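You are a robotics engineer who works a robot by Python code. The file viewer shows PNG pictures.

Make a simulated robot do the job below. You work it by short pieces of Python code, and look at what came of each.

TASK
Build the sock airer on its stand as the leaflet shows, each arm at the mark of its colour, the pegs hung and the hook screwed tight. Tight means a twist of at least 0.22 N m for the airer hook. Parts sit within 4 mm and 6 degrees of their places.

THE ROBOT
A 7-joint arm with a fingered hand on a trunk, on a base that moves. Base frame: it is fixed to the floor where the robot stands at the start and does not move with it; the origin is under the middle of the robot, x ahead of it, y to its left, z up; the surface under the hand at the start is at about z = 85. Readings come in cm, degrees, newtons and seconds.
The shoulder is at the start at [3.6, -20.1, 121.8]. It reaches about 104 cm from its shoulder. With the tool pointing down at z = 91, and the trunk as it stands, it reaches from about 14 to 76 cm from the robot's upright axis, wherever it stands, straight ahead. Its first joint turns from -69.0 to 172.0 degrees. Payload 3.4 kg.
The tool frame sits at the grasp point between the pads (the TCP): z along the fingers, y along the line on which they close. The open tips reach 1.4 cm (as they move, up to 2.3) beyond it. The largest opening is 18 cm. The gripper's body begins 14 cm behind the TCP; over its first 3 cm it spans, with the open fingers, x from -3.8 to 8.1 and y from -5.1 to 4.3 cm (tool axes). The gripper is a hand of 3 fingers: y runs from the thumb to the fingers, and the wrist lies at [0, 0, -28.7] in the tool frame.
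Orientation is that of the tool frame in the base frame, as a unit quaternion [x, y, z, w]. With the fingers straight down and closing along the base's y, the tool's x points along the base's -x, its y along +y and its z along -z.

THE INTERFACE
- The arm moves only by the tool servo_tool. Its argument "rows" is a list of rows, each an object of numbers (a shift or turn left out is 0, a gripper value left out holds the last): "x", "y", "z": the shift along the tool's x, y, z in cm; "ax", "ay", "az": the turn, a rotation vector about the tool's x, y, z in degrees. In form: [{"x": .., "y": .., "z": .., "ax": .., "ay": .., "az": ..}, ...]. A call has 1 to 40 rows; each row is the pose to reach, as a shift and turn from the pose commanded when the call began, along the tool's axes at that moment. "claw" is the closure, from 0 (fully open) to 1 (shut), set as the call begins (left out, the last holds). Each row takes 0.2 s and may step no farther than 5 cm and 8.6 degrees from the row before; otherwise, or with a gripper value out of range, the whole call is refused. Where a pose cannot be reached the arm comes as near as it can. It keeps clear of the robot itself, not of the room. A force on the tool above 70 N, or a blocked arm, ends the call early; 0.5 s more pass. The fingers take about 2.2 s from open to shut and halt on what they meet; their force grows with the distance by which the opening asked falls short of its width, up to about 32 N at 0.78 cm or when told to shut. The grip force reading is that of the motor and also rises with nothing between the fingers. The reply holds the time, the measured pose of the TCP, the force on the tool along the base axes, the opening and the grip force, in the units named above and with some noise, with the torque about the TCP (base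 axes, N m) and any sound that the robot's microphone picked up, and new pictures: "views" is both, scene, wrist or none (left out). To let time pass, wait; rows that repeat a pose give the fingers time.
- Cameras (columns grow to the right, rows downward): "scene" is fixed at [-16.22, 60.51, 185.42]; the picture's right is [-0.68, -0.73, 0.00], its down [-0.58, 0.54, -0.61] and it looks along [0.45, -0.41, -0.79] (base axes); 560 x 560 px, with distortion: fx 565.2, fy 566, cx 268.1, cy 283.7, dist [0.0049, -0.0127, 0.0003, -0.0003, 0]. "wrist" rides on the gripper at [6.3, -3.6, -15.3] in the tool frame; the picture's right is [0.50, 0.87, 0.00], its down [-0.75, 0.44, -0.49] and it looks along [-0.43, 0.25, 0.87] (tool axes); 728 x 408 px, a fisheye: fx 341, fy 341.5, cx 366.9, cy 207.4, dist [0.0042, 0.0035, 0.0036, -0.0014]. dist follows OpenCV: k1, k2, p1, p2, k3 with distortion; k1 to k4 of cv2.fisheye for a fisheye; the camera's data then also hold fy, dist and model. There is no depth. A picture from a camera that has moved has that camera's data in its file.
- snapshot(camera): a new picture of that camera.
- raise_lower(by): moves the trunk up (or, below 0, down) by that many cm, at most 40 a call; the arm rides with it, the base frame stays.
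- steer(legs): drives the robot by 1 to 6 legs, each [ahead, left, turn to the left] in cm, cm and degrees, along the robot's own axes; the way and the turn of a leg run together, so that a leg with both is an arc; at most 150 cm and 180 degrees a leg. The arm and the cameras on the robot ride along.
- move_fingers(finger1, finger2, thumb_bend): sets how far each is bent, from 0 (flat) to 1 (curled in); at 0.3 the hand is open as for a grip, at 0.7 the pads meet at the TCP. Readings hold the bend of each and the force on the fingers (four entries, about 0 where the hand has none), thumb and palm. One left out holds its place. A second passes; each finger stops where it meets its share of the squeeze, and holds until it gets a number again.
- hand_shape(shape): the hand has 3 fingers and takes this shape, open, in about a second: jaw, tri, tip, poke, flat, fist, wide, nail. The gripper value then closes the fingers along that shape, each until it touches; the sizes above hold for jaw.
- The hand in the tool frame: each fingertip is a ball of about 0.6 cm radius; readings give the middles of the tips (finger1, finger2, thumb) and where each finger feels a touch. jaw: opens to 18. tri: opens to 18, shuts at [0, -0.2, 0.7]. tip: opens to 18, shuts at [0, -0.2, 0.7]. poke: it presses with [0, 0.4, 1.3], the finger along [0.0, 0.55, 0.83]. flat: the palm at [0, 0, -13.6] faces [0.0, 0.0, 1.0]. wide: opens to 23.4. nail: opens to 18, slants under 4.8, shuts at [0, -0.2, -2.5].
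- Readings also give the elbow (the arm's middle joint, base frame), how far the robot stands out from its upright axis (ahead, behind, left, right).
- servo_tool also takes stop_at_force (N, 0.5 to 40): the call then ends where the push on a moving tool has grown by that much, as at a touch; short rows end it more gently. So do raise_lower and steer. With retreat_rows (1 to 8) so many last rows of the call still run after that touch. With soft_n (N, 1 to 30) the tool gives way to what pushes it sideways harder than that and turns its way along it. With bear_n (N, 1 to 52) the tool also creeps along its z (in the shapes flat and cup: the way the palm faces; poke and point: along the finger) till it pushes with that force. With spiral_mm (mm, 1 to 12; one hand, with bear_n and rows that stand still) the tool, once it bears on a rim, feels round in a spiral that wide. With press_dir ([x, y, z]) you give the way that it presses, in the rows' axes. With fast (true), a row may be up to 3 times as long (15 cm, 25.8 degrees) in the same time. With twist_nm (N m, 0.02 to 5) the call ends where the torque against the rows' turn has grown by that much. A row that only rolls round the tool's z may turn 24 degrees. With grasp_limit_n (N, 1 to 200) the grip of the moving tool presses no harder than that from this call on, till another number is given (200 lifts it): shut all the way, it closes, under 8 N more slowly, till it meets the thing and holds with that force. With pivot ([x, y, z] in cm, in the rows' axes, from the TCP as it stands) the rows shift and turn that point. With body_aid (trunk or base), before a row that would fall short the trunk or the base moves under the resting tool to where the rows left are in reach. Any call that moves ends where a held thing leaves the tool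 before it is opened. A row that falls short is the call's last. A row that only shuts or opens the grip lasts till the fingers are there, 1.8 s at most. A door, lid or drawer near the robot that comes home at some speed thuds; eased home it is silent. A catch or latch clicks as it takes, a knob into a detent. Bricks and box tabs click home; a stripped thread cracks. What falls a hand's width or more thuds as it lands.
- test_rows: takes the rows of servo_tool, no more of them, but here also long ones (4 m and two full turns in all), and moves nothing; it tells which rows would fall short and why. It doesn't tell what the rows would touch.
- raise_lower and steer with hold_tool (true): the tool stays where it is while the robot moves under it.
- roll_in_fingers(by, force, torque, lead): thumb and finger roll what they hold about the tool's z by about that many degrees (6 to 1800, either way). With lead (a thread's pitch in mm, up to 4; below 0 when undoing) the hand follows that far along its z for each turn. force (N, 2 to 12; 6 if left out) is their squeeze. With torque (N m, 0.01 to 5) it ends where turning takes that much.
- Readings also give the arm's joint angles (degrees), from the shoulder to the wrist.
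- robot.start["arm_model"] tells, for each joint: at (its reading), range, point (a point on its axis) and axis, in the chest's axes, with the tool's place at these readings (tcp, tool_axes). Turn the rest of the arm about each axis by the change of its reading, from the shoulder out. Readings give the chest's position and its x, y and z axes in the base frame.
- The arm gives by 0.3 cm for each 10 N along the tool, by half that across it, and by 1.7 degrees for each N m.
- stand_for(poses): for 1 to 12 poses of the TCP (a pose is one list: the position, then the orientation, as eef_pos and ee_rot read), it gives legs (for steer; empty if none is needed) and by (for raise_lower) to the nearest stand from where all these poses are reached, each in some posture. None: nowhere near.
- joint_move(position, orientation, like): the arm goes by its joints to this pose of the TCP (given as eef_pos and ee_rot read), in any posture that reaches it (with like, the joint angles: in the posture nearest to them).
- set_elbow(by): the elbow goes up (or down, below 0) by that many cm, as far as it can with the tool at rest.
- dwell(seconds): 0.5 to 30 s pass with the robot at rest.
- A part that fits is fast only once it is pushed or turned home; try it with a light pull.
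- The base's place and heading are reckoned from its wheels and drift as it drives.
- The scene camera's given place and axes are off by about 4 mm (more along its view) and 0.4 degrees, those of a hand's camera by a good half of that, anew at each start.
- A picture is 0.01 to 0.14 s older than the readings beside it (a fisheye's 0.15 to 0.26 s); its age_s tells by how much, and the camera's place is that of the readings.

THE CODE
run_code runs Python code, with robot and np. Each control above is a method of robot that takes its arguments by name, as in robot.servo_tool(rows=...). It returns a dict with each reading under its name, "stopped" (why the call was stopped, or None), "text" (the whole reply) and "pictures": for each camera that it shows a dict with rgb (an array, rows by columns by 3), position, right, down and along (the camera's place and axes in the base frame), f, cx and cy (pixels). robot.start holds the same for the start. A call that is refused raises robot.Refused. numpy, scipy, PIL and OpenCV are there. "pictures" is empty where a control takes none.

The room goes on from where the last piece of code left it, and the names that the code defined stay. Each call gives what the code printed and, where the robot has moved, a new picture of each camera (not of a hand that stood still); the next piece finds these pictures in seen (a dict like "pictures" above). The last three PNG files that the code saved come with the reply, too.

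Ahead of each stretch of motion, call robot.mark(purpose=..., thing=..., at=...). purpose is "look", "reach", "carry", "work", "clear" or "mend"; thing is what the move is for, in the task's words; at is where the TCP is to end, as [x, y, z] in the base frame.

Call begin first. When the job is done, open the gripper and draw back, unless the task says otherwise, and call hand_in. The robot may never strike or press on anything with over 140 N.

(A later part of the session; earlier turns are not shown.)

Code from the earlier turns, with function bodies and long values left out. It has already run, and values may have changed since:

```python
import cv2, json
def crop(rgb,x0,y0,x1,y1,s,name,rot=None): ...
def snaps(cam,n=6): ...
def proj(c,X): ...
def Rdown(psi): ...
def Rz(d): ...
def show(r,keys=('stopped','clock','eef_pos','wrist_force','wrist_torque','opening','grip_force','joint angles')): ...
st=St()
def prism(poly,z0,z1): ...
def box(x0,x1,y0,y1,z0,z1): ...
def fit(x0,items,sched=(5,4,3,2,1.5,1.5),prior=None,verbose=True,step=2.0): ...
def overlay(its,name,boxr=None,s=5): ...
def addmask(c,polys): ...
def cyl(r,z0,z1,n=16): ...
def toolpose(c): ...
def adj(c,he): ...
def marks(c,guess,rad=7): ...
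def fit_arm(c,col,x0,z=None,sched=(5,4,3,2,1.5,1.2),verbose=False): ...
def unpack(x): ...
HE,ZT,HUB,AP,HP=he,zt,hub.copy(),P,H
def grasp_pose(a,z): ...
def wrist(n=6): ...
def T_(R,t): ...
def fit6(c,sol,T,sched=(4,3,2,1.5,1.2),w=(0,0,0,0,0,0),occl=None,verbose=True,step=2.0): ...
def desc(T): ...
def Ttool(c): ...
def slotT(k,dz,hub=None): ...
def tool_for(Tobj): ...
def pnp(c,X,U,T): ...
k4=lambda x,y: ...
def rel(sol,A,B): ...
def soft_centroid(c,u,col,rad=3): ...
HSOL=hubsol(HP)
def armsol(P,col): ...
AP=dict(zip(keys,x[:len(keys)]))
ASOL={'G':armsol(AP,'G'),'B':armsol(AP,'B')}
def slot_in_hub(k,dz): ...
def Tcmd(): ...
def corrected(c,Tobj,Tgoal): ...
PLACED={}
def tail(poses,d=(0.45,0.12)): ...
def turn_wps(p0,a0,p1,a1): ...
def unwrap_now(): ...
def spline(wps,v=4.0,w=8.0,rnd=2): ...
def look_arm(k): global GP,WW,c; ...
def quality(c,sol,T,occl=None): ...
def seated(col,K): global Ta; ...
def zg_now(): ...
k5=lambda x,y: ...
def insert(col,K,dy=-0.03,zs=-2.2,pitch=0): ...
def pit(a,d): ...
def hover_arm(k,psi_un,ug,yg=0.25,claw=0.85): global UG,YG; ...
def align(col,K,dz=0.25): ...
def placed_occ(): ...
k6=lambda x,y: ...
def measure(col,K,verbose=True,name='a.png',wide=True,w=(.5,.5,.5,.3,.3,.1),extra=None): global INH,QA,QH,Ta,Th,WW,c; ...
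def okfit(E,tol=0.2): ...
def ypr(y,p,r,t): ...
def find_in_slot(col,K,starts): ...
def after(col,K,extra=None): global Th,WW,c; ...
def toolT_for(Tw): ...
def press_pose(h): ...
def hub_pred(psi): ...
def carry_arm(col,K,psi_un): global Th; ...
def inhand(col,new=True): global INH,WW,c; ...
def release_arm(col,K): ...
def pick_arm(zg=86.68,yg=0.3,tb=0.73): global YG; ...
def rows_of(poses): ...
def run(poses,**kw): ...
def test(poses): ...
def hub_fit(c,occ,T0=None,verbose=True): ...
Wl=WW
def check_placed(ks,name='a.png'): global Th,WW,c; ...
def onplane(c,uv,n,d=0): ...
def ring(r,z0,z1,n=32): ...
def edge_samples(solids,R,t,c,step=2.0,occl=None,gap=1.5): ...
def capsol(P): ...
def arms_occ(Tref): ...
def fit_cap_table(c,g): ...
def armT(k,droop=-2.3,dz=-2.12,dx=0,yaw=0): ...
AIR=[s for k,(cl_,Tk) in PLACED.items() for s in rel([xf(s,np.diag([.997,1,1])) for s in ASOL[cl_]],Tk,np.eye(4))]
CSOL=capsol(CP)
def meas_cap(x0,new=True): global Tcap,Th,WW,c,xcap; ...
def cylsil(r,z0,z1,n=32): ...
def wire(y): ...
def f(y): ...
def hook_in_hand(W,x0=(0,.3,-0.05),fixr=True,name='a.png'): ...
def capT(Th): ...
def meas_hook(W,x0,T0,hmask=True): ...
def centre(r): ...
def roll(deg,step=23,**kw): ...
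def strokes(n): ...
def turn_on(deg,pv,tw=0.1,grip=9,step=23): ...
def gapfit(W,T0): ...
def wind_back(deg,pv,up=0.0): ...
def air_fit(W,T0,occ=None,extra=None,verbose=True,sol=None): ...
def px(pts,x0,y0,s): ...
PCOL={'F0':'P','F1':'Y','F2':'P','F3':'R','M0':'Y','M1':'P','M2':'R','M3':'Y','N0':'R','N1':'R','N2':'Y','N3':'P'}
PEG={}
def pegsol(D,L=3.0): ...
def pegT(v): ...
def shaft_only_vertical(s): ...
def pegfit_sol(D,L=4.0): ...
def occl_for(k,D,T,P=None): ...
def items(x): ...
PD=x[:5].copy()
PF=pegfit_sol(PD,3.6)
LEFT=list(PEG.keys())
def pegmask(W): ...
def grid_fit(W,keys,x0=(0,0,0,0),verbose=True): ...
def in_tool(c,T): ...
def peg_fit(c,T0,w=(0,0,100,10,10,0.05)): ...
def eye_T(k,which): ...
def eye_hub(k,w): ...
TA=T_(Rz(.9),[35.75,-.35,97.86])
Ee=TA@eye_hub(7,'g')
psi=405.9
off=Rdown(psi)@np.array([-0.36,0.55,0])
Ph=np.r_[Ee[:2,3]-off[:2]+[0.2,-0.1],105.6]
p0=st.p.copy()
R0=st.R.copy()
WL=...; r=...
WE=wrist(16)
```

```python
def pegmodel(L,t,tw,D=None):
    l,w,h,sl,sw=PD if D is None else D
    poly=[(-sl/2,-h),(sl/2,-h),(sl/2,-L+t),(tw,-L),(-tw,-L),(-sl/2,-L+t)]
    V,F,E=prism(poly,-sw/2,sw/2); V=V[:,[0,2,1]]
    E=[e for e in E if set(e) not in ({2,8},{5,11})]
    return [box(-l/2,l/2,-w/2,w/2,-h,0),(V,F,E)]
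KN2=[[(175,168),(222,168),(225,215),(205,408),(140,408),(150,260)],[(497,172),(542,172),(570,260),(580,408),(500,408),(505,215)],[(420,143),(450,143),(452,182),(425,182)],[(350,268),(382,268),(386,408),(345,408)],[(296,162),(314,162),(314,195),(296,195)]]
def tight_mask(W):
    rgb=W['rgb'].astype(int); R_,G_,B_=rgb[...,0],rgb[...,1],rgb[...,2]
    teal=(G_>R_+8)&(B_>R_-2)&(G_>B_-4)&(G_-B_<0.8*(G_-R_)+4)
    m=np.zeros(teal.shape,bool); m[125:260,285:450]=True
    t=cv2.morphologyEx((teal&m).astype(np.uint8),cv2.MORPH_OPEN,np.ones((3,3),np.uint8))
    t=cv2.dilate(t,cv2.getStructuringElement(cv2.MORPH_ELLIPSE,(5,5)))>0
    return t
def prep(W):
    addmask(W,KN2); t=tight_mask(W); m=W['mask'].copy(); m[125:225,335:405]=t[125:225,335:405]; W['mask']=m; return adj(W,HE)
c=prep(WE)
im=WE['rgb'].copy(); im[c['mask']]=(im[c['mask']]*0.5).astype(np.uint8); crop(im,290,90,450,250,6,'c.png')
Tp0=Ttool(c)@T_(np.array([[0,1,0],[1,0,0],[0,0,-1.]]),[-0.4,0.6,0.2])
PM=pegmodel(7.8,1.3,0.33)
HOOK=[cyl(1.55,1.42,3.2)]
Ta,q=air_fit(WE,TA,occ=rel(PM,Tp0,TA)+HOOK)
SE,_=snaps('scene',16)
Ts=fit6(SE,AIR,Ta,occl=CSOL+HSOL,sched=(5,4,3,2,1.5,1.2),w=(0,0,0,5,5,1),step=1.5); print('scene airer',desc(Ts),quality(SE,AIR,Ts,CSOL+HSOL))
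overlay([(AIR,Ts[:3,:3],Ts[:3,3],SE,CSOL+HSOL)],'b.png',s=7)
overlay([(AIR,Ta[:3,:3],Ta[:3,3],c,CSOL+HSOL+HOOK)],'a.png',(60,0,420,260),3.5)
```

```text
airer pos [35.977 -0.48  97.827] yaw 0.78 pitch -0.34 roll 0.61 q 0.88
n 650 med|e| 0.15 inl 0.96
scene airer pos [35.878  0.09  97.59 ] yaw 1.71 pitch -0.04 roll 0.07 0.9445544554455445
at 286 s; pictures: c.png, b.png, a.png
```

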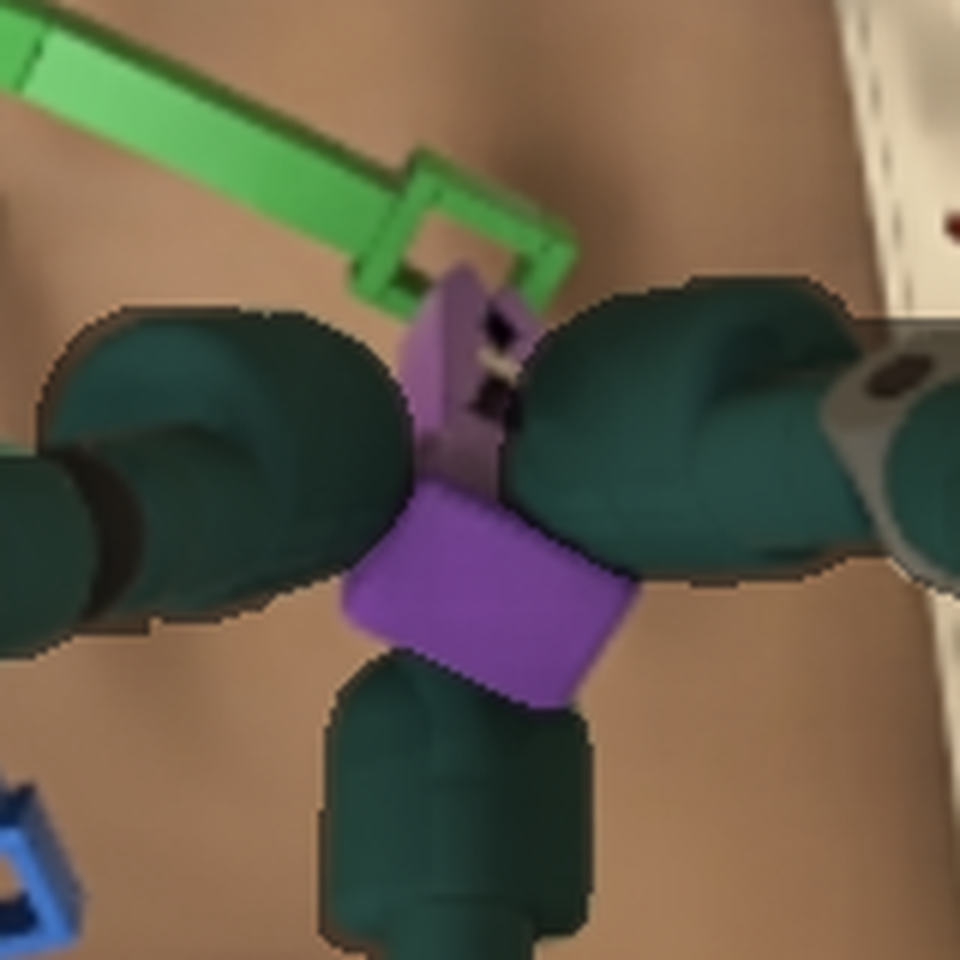

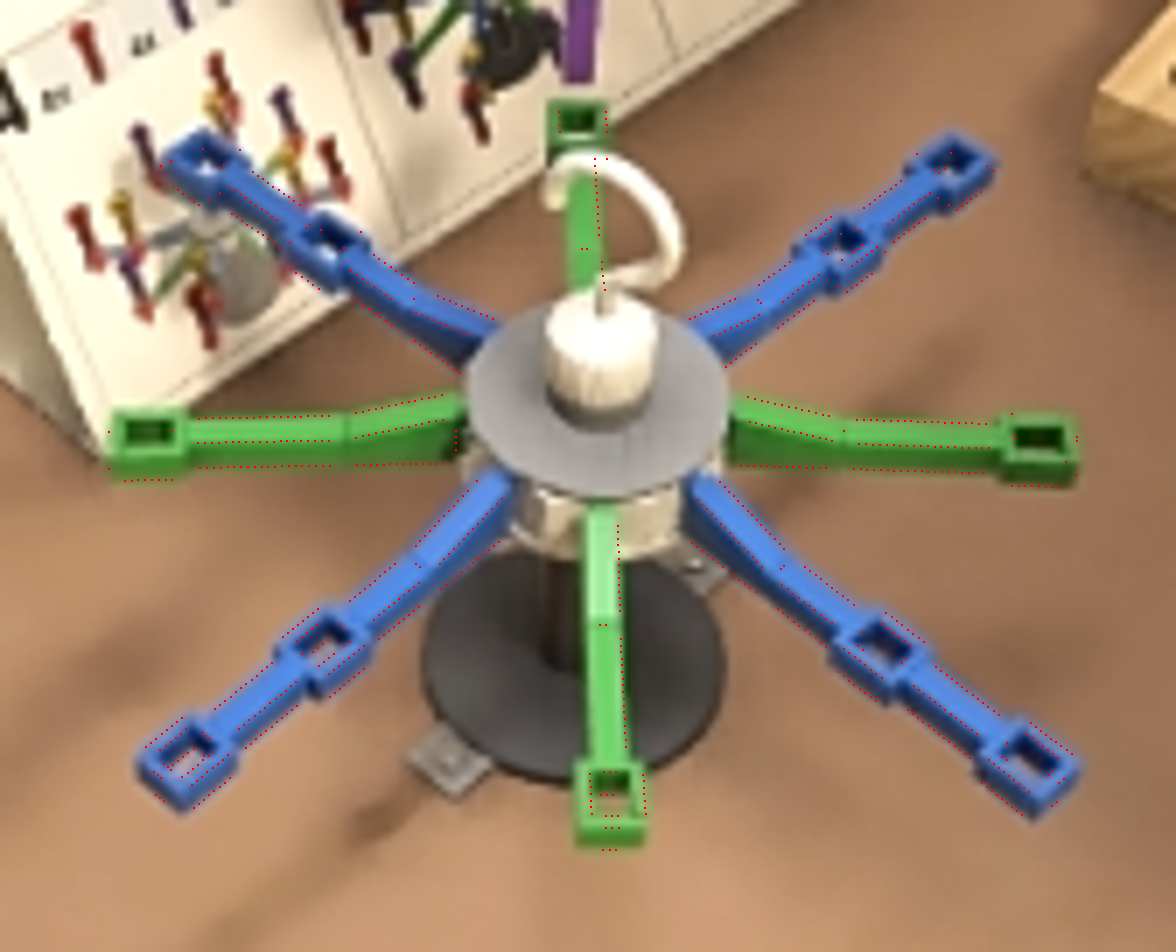

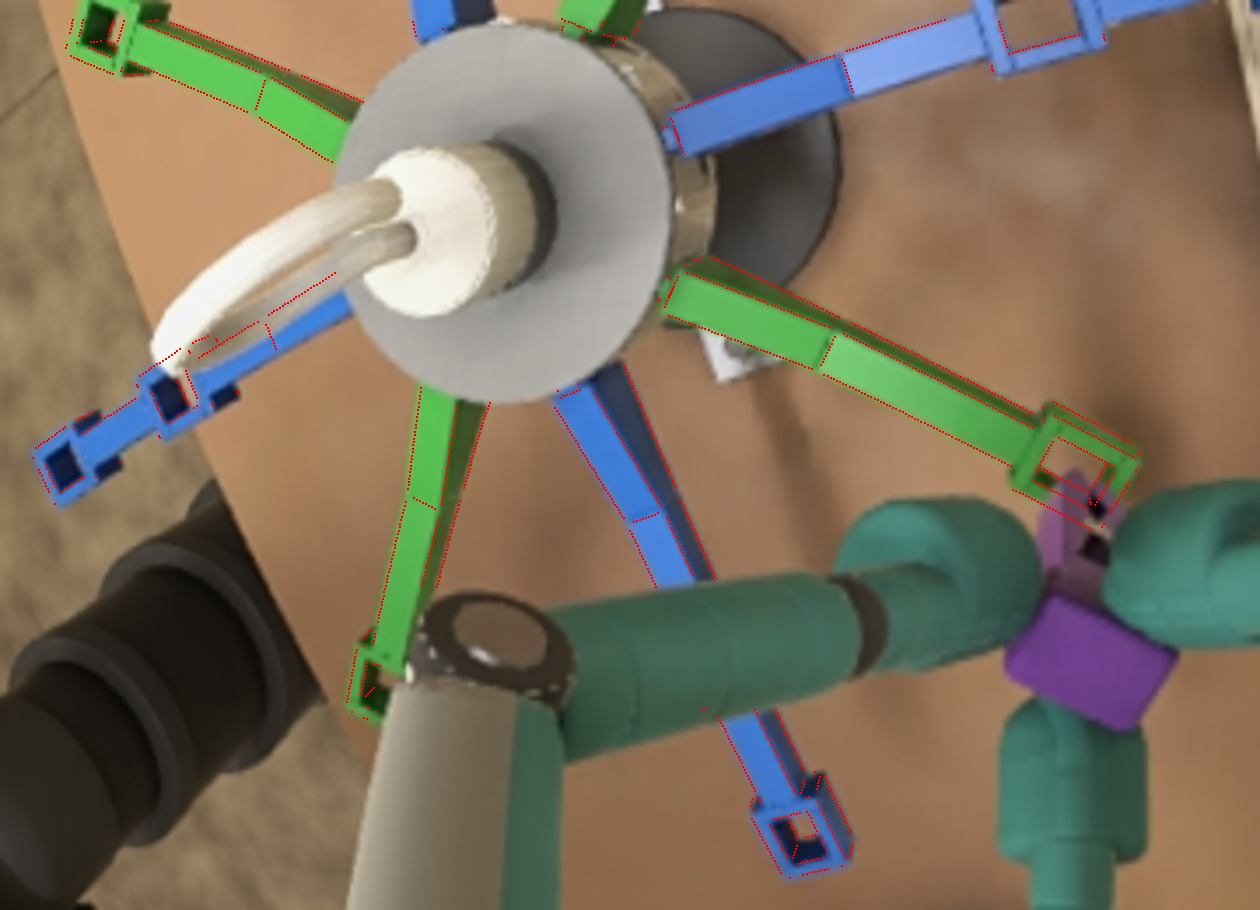

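```python
def eye_local(k,w):
    """solids of arm k in the frame of its eye w"""
    col,Tk=PLACED[k]; return rel(ASOL[col],Tk,eye_hub(k,w))
EL=eye_local(7,'g')
Te_w=Ta@eye_hub(7,'g'); Te_s=Ts@eye_hub(7,'g')
Te_w=fit6(c,EL[2:],Te_w,occl=rel(PM,Tp0,Te_w),w=(0,0,100,20,20,3),sched=(2,1.5,1.2),step=1.0); print(desc(Te_w),desc(Ta@eye_hub(7,'g')))
Te_s=fit6(SE,EL[4:],Te_s,occl=EL[:4],w=(3,0,100,20,20,20),sched=(1.5,1.2),step=0.7); print(desc(Te_s),desc(Ts@eye_hub(7,'g')))
m=np.zeros(SE['rgb'].shape[:2],bool); u=proj(SE,np.array([Ph-[0,0,4]]))[0].astype(int); m[:u[1]+1,:]=True; SE['mask']=m
E0=np.linalg.inv(Te_w)@Tp0
if E0[0,0]<0: E0=E0@T_(Rz(180),[0,0,0])
print(desc(E0))
def mk(x): return E0@ypr(x[3],x[4],x[5],x[:3])
def items(x):
    E=mk(x); s=pegmodel(*x[6:9]); A=Te_w@E; B=Te_s@E
    return [(s,A[:3,:3],A[:3,3],c),(s,B[:3,:3],B[:3,3],SE)]
for L0 in (7.6,8.0):
    x=fit(np.r_[np.zeros(6),L0,1.3,0.33],items,sched=(4,3,2,1.5,1.2),step=0.7,prior=lambda x:[x[2]*8,(x[7]-1.3)*1,(x[8]-.33)*3])
    E=mk(x); print(x.round(2),'tip in eye',(E@[0,0,-x[6],1]).round(3),desc(E),in_tool(c,Te_w@E))
its=items(x); overlay([its[0],(EL,Te_w[:3,:3],Te_w[:3,3],c,rel(its[0][0],E,np.eye(4)))],'a.png',(335,108,405,215),10)
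SE2=dict(SE); SE2['mask']=None
overlay([(its[1][0],its[1][1],its[1][2],SE2),(EL,Te_s[:3,:3],Te_s[:3,3],SE2)],'b.png',(u[0]-20,u[1]-22,u[0]+20,u[1]+28),20)
```

```text
n 490 med|e| 0.13 inl 0.96
pos [45.611 -9.819 96.385] yaw 135.97 pitch -2.39 roll -0.68 pos [45.626 -9.847 96.384] yaw 135.80 pitch -2.39 roll -0.68
n 8 med|e| 0.11 inl 1.00
pos [45.664 -9.129 96.187] yaw 136.71 pitch -2.22 roll -0.08 pos [45.67  -9.133 96.187] yaw 136.71 pitch -2.22 roll -0.08
pos [ 0.222 -0.009  9.259] yaw -0.54 pitch 2.61 roll 0.46
n 236 med|e| 0.19 inl 0.89
[-0.03 -0.1   0.03 -0.71 -0.88 -0.24  7.64  0.64  0.38] tip in eye [-0.04  -0.075  1.659  1.   ] pos [ 0.191 -0.106  9.291] yaw -1.25 pitch 1.74 roll 0.19 (array([-0.303,  0.631,  0.169]), array([-0.707,  0.879,  0.236]))
n 232 med|e| 0.18 inl 0.91
[-0.03 -0.1   0.03 -0.79 -0.78  0.03  8.13  1.26  0.36] tip in eye [-0.068 -0.036  1.173  1.   ] pos [ 0.192 -0.106  9.294] yaw -1.34 pitch 1.84 roll 0.45 (array([-0.303,  0.63 ,  0.166]), array([-0.794,  0.777, -0.029]))
at 286 s; pictures: a.png, b.png
```

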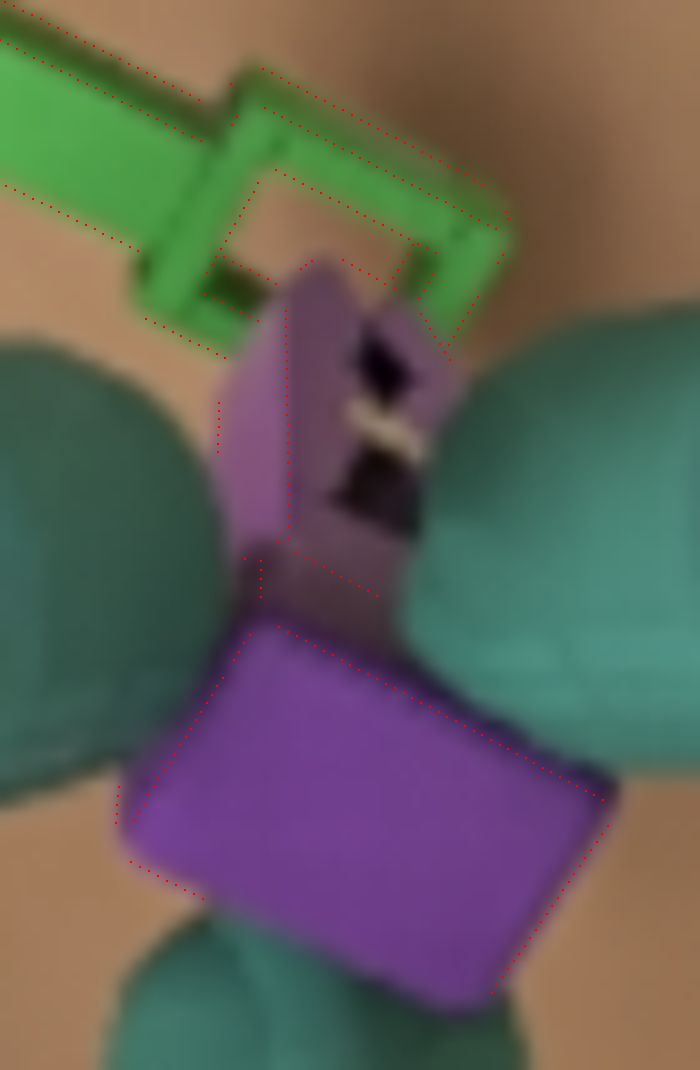

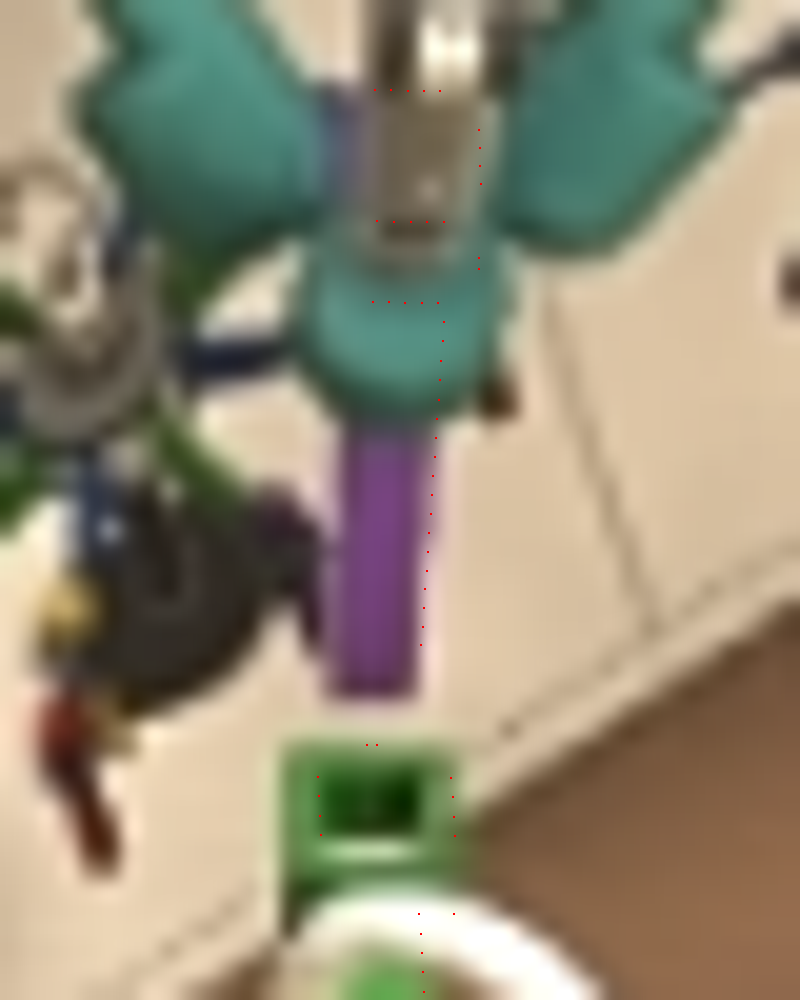

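```python
vb=u[1]-22+700/20-0.5
for L in (7.2,7.4,7.6,7.8,8.0,8.2):
    s=pegmodel(L,1.26,0.36)[1]; B=Te_s@E; U=proj(SE,s[0]@B[:3,:3].T+B[:3,3]); print(L,U[:,1].max().round(2),vb)
rgb=SE['rgb'].astype(int); print(rgb[int(vb)-3:int(vb)+10,u[0]-2,:].T, int(vb)-3)
print(proj(SE,(Te_s@np.array([[-1.143,0,0,1],[-0.754,0,0,1],[0.754,0,0,1],[1.143,0,0,1]]).T).T[:,:3]))
```

```text
7.2 191.72 192.5
7.4 192.39 192.5
7.6 193.06 192.5
7.8 193.72 192.5
8.0 194.39 192.5
8.2 195.05 192.5
[[111 109 101  95 201 211 138  72  38  39  48 185  95]
 [ 64  63  59  59 176 205 158 110  76  69  70 208 126]
 [115 111  98  80 169 172 108  53  24  24  27 161  77]] 189
[[307.79  194.425]
 [307.854 195.578]
 [308.104 200.09 ]
 [308.169 201.265]]
at 286 s; pictures: none, as the robot has not moved
```

```python
def items(x):
    E=mk(x); s=pegmodel(7.5,*x[6:8]); A=Te_w@E; B=Te_s@E
    return [(s,A[:3,:3],A[:3,3],c),(s,B[:3,:3],B[:3,3],SE)]
x=fit(np.r_[x[:6],0.8,0.36],items,sched=(2,1.5,1.2),step=0.7,prior=lambda x:[x[2]*8,(x[6]-1.0)*1,(x[7]-.33)*3]); print(x.round(2))
E=mk(x); PL_=7.5; PM=pegmodel(7.5,*x[6:8]); print(desc(E),E@[0,0,-PL_,1])
def axis_err(E):
    p=E[:3,3]; a=-E[:3,2]; t=(-0.4-p[2])/a[2]; return (p+a*t)[:2],a,(p+a*PL_)[2]
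def meas_peg(W,k,w,Tin,Ta0,verbose=True,hung=()):
    """Tin: peg in the tool frame (guess). returns cam, airer, eye, peg"""
    c=prep(W); Tp=Ttool(c)@Tin
    occ=HOOK+[s for kk,ww in hung for s in rel(PM,eye_hub(kk,ww)@T_(np.eye(3),[0,0,PD[2]]),np.eye(4))]
    Ta,qa=air_fit(W,Ta0,occ=rel(PM,Tp,Ta0)+occ,verbose=verbose)
    EL=eye_local(k,w); Te=Ta@eye_hub(k,w); occe=rel(occ,np.eye(4),eye_hub(k,w))
    best=None
    for d in ((0,0),(.2,0),(-.2,0),(0,.2),(0,-.2)):
        T0=Tp@ypr(0,np.degrees(d[0]/7.5),np.degrees(d[1]/7.5),[0,0,0])
        T=fit6(c,PM,T0,w=(0,0,10,0.1,0.1,0.05),sched=(4,3,2,1.5,1.2),step=0.7,verbose=False); q=quality(c,PM,T)
        if best is None or q>best[0]+0.02: best=(q,T)
    qp,Tp=best
    Te=fit6(c,EL[2:],Te,occl=rel(PM,Tp,Te)+occe+EL[:2],w=(0,0,100,20,20,3),sched=(2,1.5,1.2),step=1.0,verbose=False); qe=quality(c,EL[2:],Te,rel(PM,Tp,Te)+occe)
    E=np.linalg.inv(Te)@Tp; er,a,h=axis_err(E); e,ang=in_tool(c,Tp); yw=(np.degrees(np.arctan2(E[1,0],E[0,0]))+90)%180-90
    if verbose: print('q peg %.2f eye %.2f'%(qp,qe),'in hand',e.round(2),ang.round(1),'| axis off',er.round(3),'tip h %.2f'%h,'yaw %.1f'%yw,'lean',np.degrees(a[:2]).round(1),'eye shift',(np.linalg.inv(Ta@eye_hub(k,w))@Te)[:2,3].round(2))
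    overlay([(PM,Tp[:3,:3],Tp[:3,3],c),(EL,Te[:3,:3],Te[:3,3],c,rel(PM,Tp,Te))],'a.png',(330,108,410,215),9)
    return dict(c=c,Ta=Ta,Te=Te,Tp=Tp,E=E,er=er,a=a,h=h,yaw=yw,q=(qa,qp,qe),Tin=np.linalg.inv(Ttool(c))@Tp)
Tin=np.linalg.inv(Ttool(c))@Te_w@E
m=meas_peg(WE,7,'g',Tin,Ta); print(axis_err(E))
er,a,h=axis_err(E); Re=Te_w[:3,:3]
lat=Re@np.r_[-er,0]; ax=Re@a
p1=st.p+lat+ax*(h-0.45); R1=Rz(0.9)@st.R
r=run([(st.p+lat+ax*(h-0.45)*0.55,R1),(p1-ax*0.2,R1),(p1-ax*0.04,R1),(p1,R1)],stop_at_force=3); show(r)
WE2=wrist(10); m=meas_peg(WE2,7,'g',Tin,Ta)
```

```text
n 235 med|e| 0.20 inl 0.90
[-0.03 -0.1   0.03 -0.66 -0.91 -0.21  0.3   0.36]
pos [ 0.191 -0.107  9.293] yaw -1.21 pitch 1.71 roll 0.22 [-0.032 -0.074  1.796  1.   ]
airer pos [35.977 -0.48  97.828] yaw 0.77 pitch -0.35 roll 0.62 q 0.88
q peg 0.88 eye 0.97 in hand [-0.3   0.63  0.16] [-0.7  0.9  0.2] | axis off [-0.1  -0.06] tip h 1.80 yaw -1.2 lean [-1.7  0.3] eye shift [ 0.03 -0.01]
(array([-0.097, -0.064]), array([-0.03 ,  0.004, -1.   ]), np.float64(1.7959586970349637))
{'stopped': None, 'clock': 287.3, 'eef_pos': [45.36, -9.21, 104.46], 'wrist_force': [0.7, -0.4, 0.1], 'wrist_torque': [0.01, -0.03, -0.04], 'opening': 1.52, 'grip_force': 9.0, 'joint angles': [103.0, 19.3, -84.8, 85.9, -81.8, 98.9, -69.4]} psi 46.52 tiltz [0.11 0.05]
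airer pos [35.859 -0.496 97.671] yaw 0.74 pitch -0.14 roll 0.49 q 0.86
q peg 0.90 eye 0.96 in hand [-0.3   0.63  0.17] [-1.1  0.9  0. ] | axis off [ 0.139 -0.079] tip h 0.54 yaw -0.5 lean [-1.6  0.3] eye shift [ 0.04 -0.01]
at 287 s; pictures: scene, wrist, a.png
```

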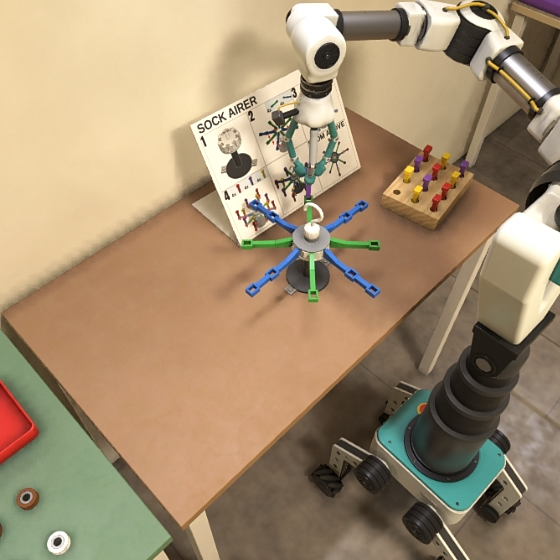

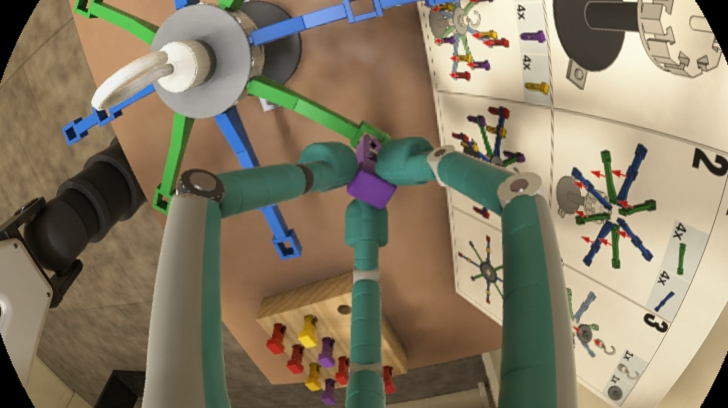

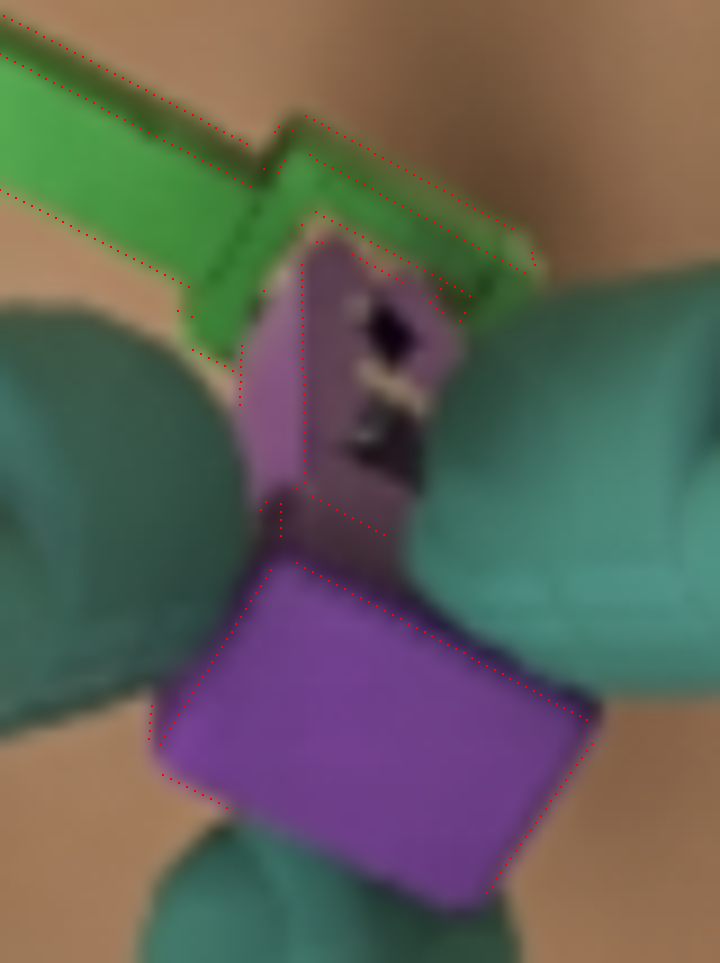

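```python
def insert(m,extra=0.1,gain=1.0,f=3.0):
    Re=m['Te'][:3,:3]; lat=Re@np.r_[-m['er'],0]*gain; ax=Re@m['a']; h=m['h']; tot=h+PL_-PD[2]+extra
    ds=[min(0.15,h*0.3),h*0.7,h+0.1,h+0.6,h+1.6]+list(np.linspace(h+1.6,tot-0.6,5)[1:])+[tot-0.3,tot-0.1,tot]
    p0=st.p.copy(); R=st.R.copy(); z0=st.r['eef_pos'][2]
    r=run([(p0+lat+ax*d,R) for d in ds],stop_at_force=f); print('went down %.2f of %.2f'%(z0-r['eef_pos'][2],tot-extra)); return r
r=insert(m); print(r['text'])
WI=wrist(8); crop(WI['rgb'],290,90,450,250,6,'a.png')
SI,_=snaps('scene',8); crop(SI['rgb'],u[0]-25,u[1]-5,u[0]+25,u[1]+55,16,'b.png')
```

```text
STOPPED stopped in row 12: the force on the tool changed by as much as was asked; the commanded pose now lies on the row's line, as far along as the tool got
went down 6.78 of 6.94
clock: 291.5
eef_pos: [45.2, -9.31, 97.68]
ee_rot: [0.919, 0.395, 0.001, 0.0]
wrist_force: [0.7, -0.1, 1.2]
wrist_torque: [0.02, -0.01, -0.01]
opening: 1.61
grip_force: 8.6
shape: jaw
bend: [0.67, 0.66, 0.67]
finger forces: [9.2, 9.2, 0.1, 0.0, 4.9, 0.1]
fingertips: [[1.15, 0.65, 0.68], [-1.23, 0.82, 0.66], [0.02, -1.15, 0.61]]
touch: [[0.64, 0.71, 0.68], [-0.87, 0.79, 0.62], [-0.01, -0.79, 0.78]]
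joint angles: [97.7, 20.3, -87.5, 88.4, -86.3, 94.1, -68.6]
elbow: [34.65, -42.93, 124.1]
joints allow a turn about the tool's z of: [240.0, -100.0]
trunk travel left (down, up): [-31.7, 22.6]
robot x, y, heading: [-5.89, -12.14, -0.6]
stands out: [62.0, 27.6, 27.0, 37.6]
chest position: [-3.81, -12.65, 120.99]
chest axes: [[0.998, -0.0087, -0.062], [0.0089, 1.0, 0.0026], [0.062, -0.0032, 0.9981]]
stopped in row 12: the force on the tool changed by as much as was asked; the commanded pose now lies on the row's line, as far along as the tool got
at 291 s; pictures: scene, wrist, a.png, b.png
```

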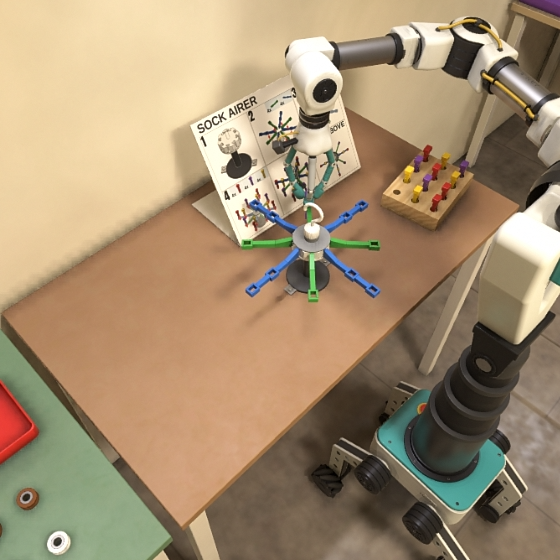

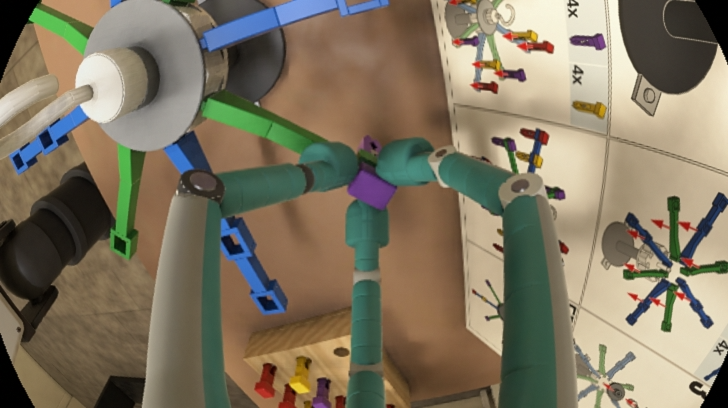

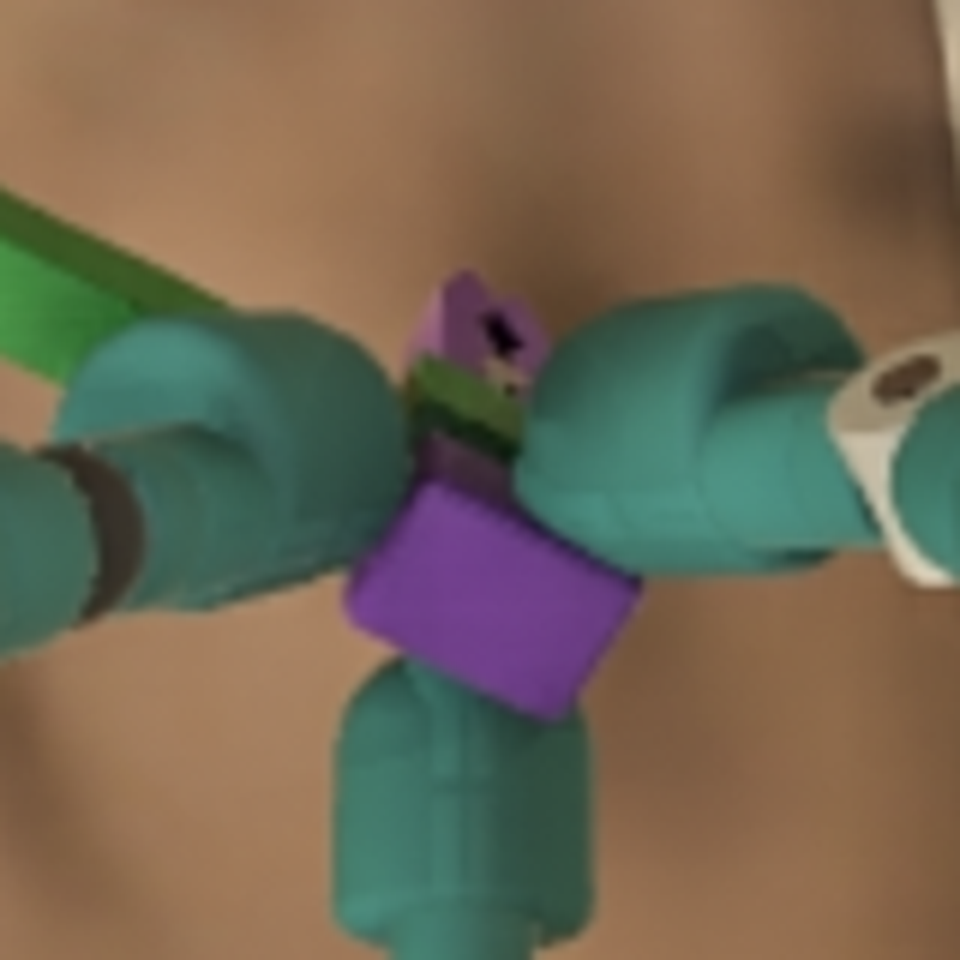

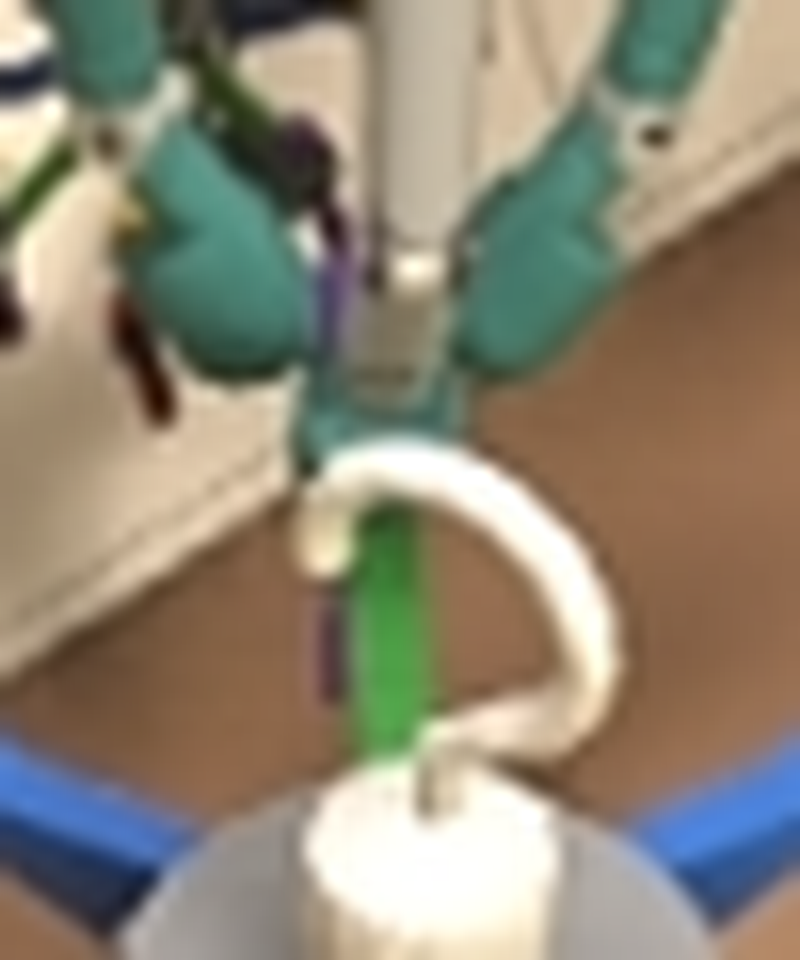

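```python
HUNG=[(7,'g')]; LEFT.remove('F0'); GOAL=np.array([-0.30,0.52,0.2]); NAME={'P':'purple peg','Y':'yellow peg','R':'red peg'}
HUBXY=np.array([35.6,-0.4]); PSI_P=369.7
def leave_and_reach(key,prev,via=(),zc=101.5):
    p0=st.p.copy(); R0=st.R.copy(); a0=unwrap_now()
    robot.mark(purpose='clear',thing=prev,at=[float(v) for v in p0+[0,0,2.6]])
    r=run([(p0+[0,0,0.12],R0),(p0+[0,0,0.2],R0),(p0+[0,0,0.5],R0),(p0+[0,0,1.5],R0),(p0+[0,0,2.3],R0),(p0+[0,0,2.6],R0)],claw=0.8)
    W=wrist(6)
    if r['stopped'] or key is None: return W,None
    return W,reach(key,via,zc)
def reach(key,via=(),zc=101.5):
    a0=unwrap_now(); tgt=np.r_[PEG[key][:2]+[0.06,0.40],93.65]
    robot.mark(purpose='reach',thing=NAME[PCOL[key]],at=[float(v) for v in tgt])
    pts=[st.p]+[np.array(v,float) for v in via]
    d=tgt[:2]-pts[-1][:2]; n=np.linalg.norm(d)
    if not via: pts.append(np.r_[st.p[:2]+d*0.3,zc])
    pts+=[np.r_[tgt[:2]-d/n*2.0,98.8],tgt+[0,0,2.6]]
    s=np.r_[0,np.cumsum(np.linalg.norm(np.diff(pts,axis=0),axis=1))]; s=np.minimum(s/s[-2],1)
    ps=spline([(p,Rdown(a0+(PSI_P-a0)*t)) for p,t in zip(pts[1:],s[1:])],v=4,w=8)
    ps+=[(tgt+[0,0,dz],Rdown(PSI_P)) for dz in (1.5,0.6,0.2,0.04,0.0)]
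    t=test(ps); print(len(ps),t)
    if t!='every row is in reach': return None
    r=run(ps); show(r); return look_peg(key)
def look_peg(key):
    W=wrist(6); c,M,q,it=grid_fit(W,LEFT); T,qp=peg_fit(c,M@pegT(PEG[key])); e,ang=in_tool(c,T); print('peg in hand',e.round(2),ang.round(1),'q %.2f'%qp)
    overlay([it,(PF,T[:3,:3],T[:3,3],c)],'c.png',(250,90,490,300),4); return dict(W=W,c=c,e=e,ang=ang,q=(q,qp),T=T)
Wr,g=leave_and_reach('M0','purple peg')
crop(Wr['rgb'],290,90,450,250,6,'a.png')
SI,_=snaps('scene',8); crop(SI['rgb'],225,180,395,310,7,'b.png')
```

```text
14 every row is in reach
{'stopped': None, 'clock': 296.3, 'eef_pos': [32.19, -32.87, 93.57], 'wrist_force': [-0.5, 0.0, 0.4], 'wrist_torque': [0.0, 0.03, 0.01], 'opening': 3.46, 'grip_force': 0.0, 'joint angles': [93.8, 62.3, -87.5, 124.7, -88.5, 92.4, -37.6]} psi 9.52 tiltz [-0.11 -0.01]
grid shift [-0.22 -0.26 -0.04] pos [ 32.777 -41.861  93.27 ] yaw 0.01 pitch -0.38 roll -0.08 q 0.64
peg in hand [-0.39  0.72  0.36] [ 0.5 -0.1  0.3] q 0.81
at 296 s; pictures: scene, wrist, c.png, a.png, b.png
```

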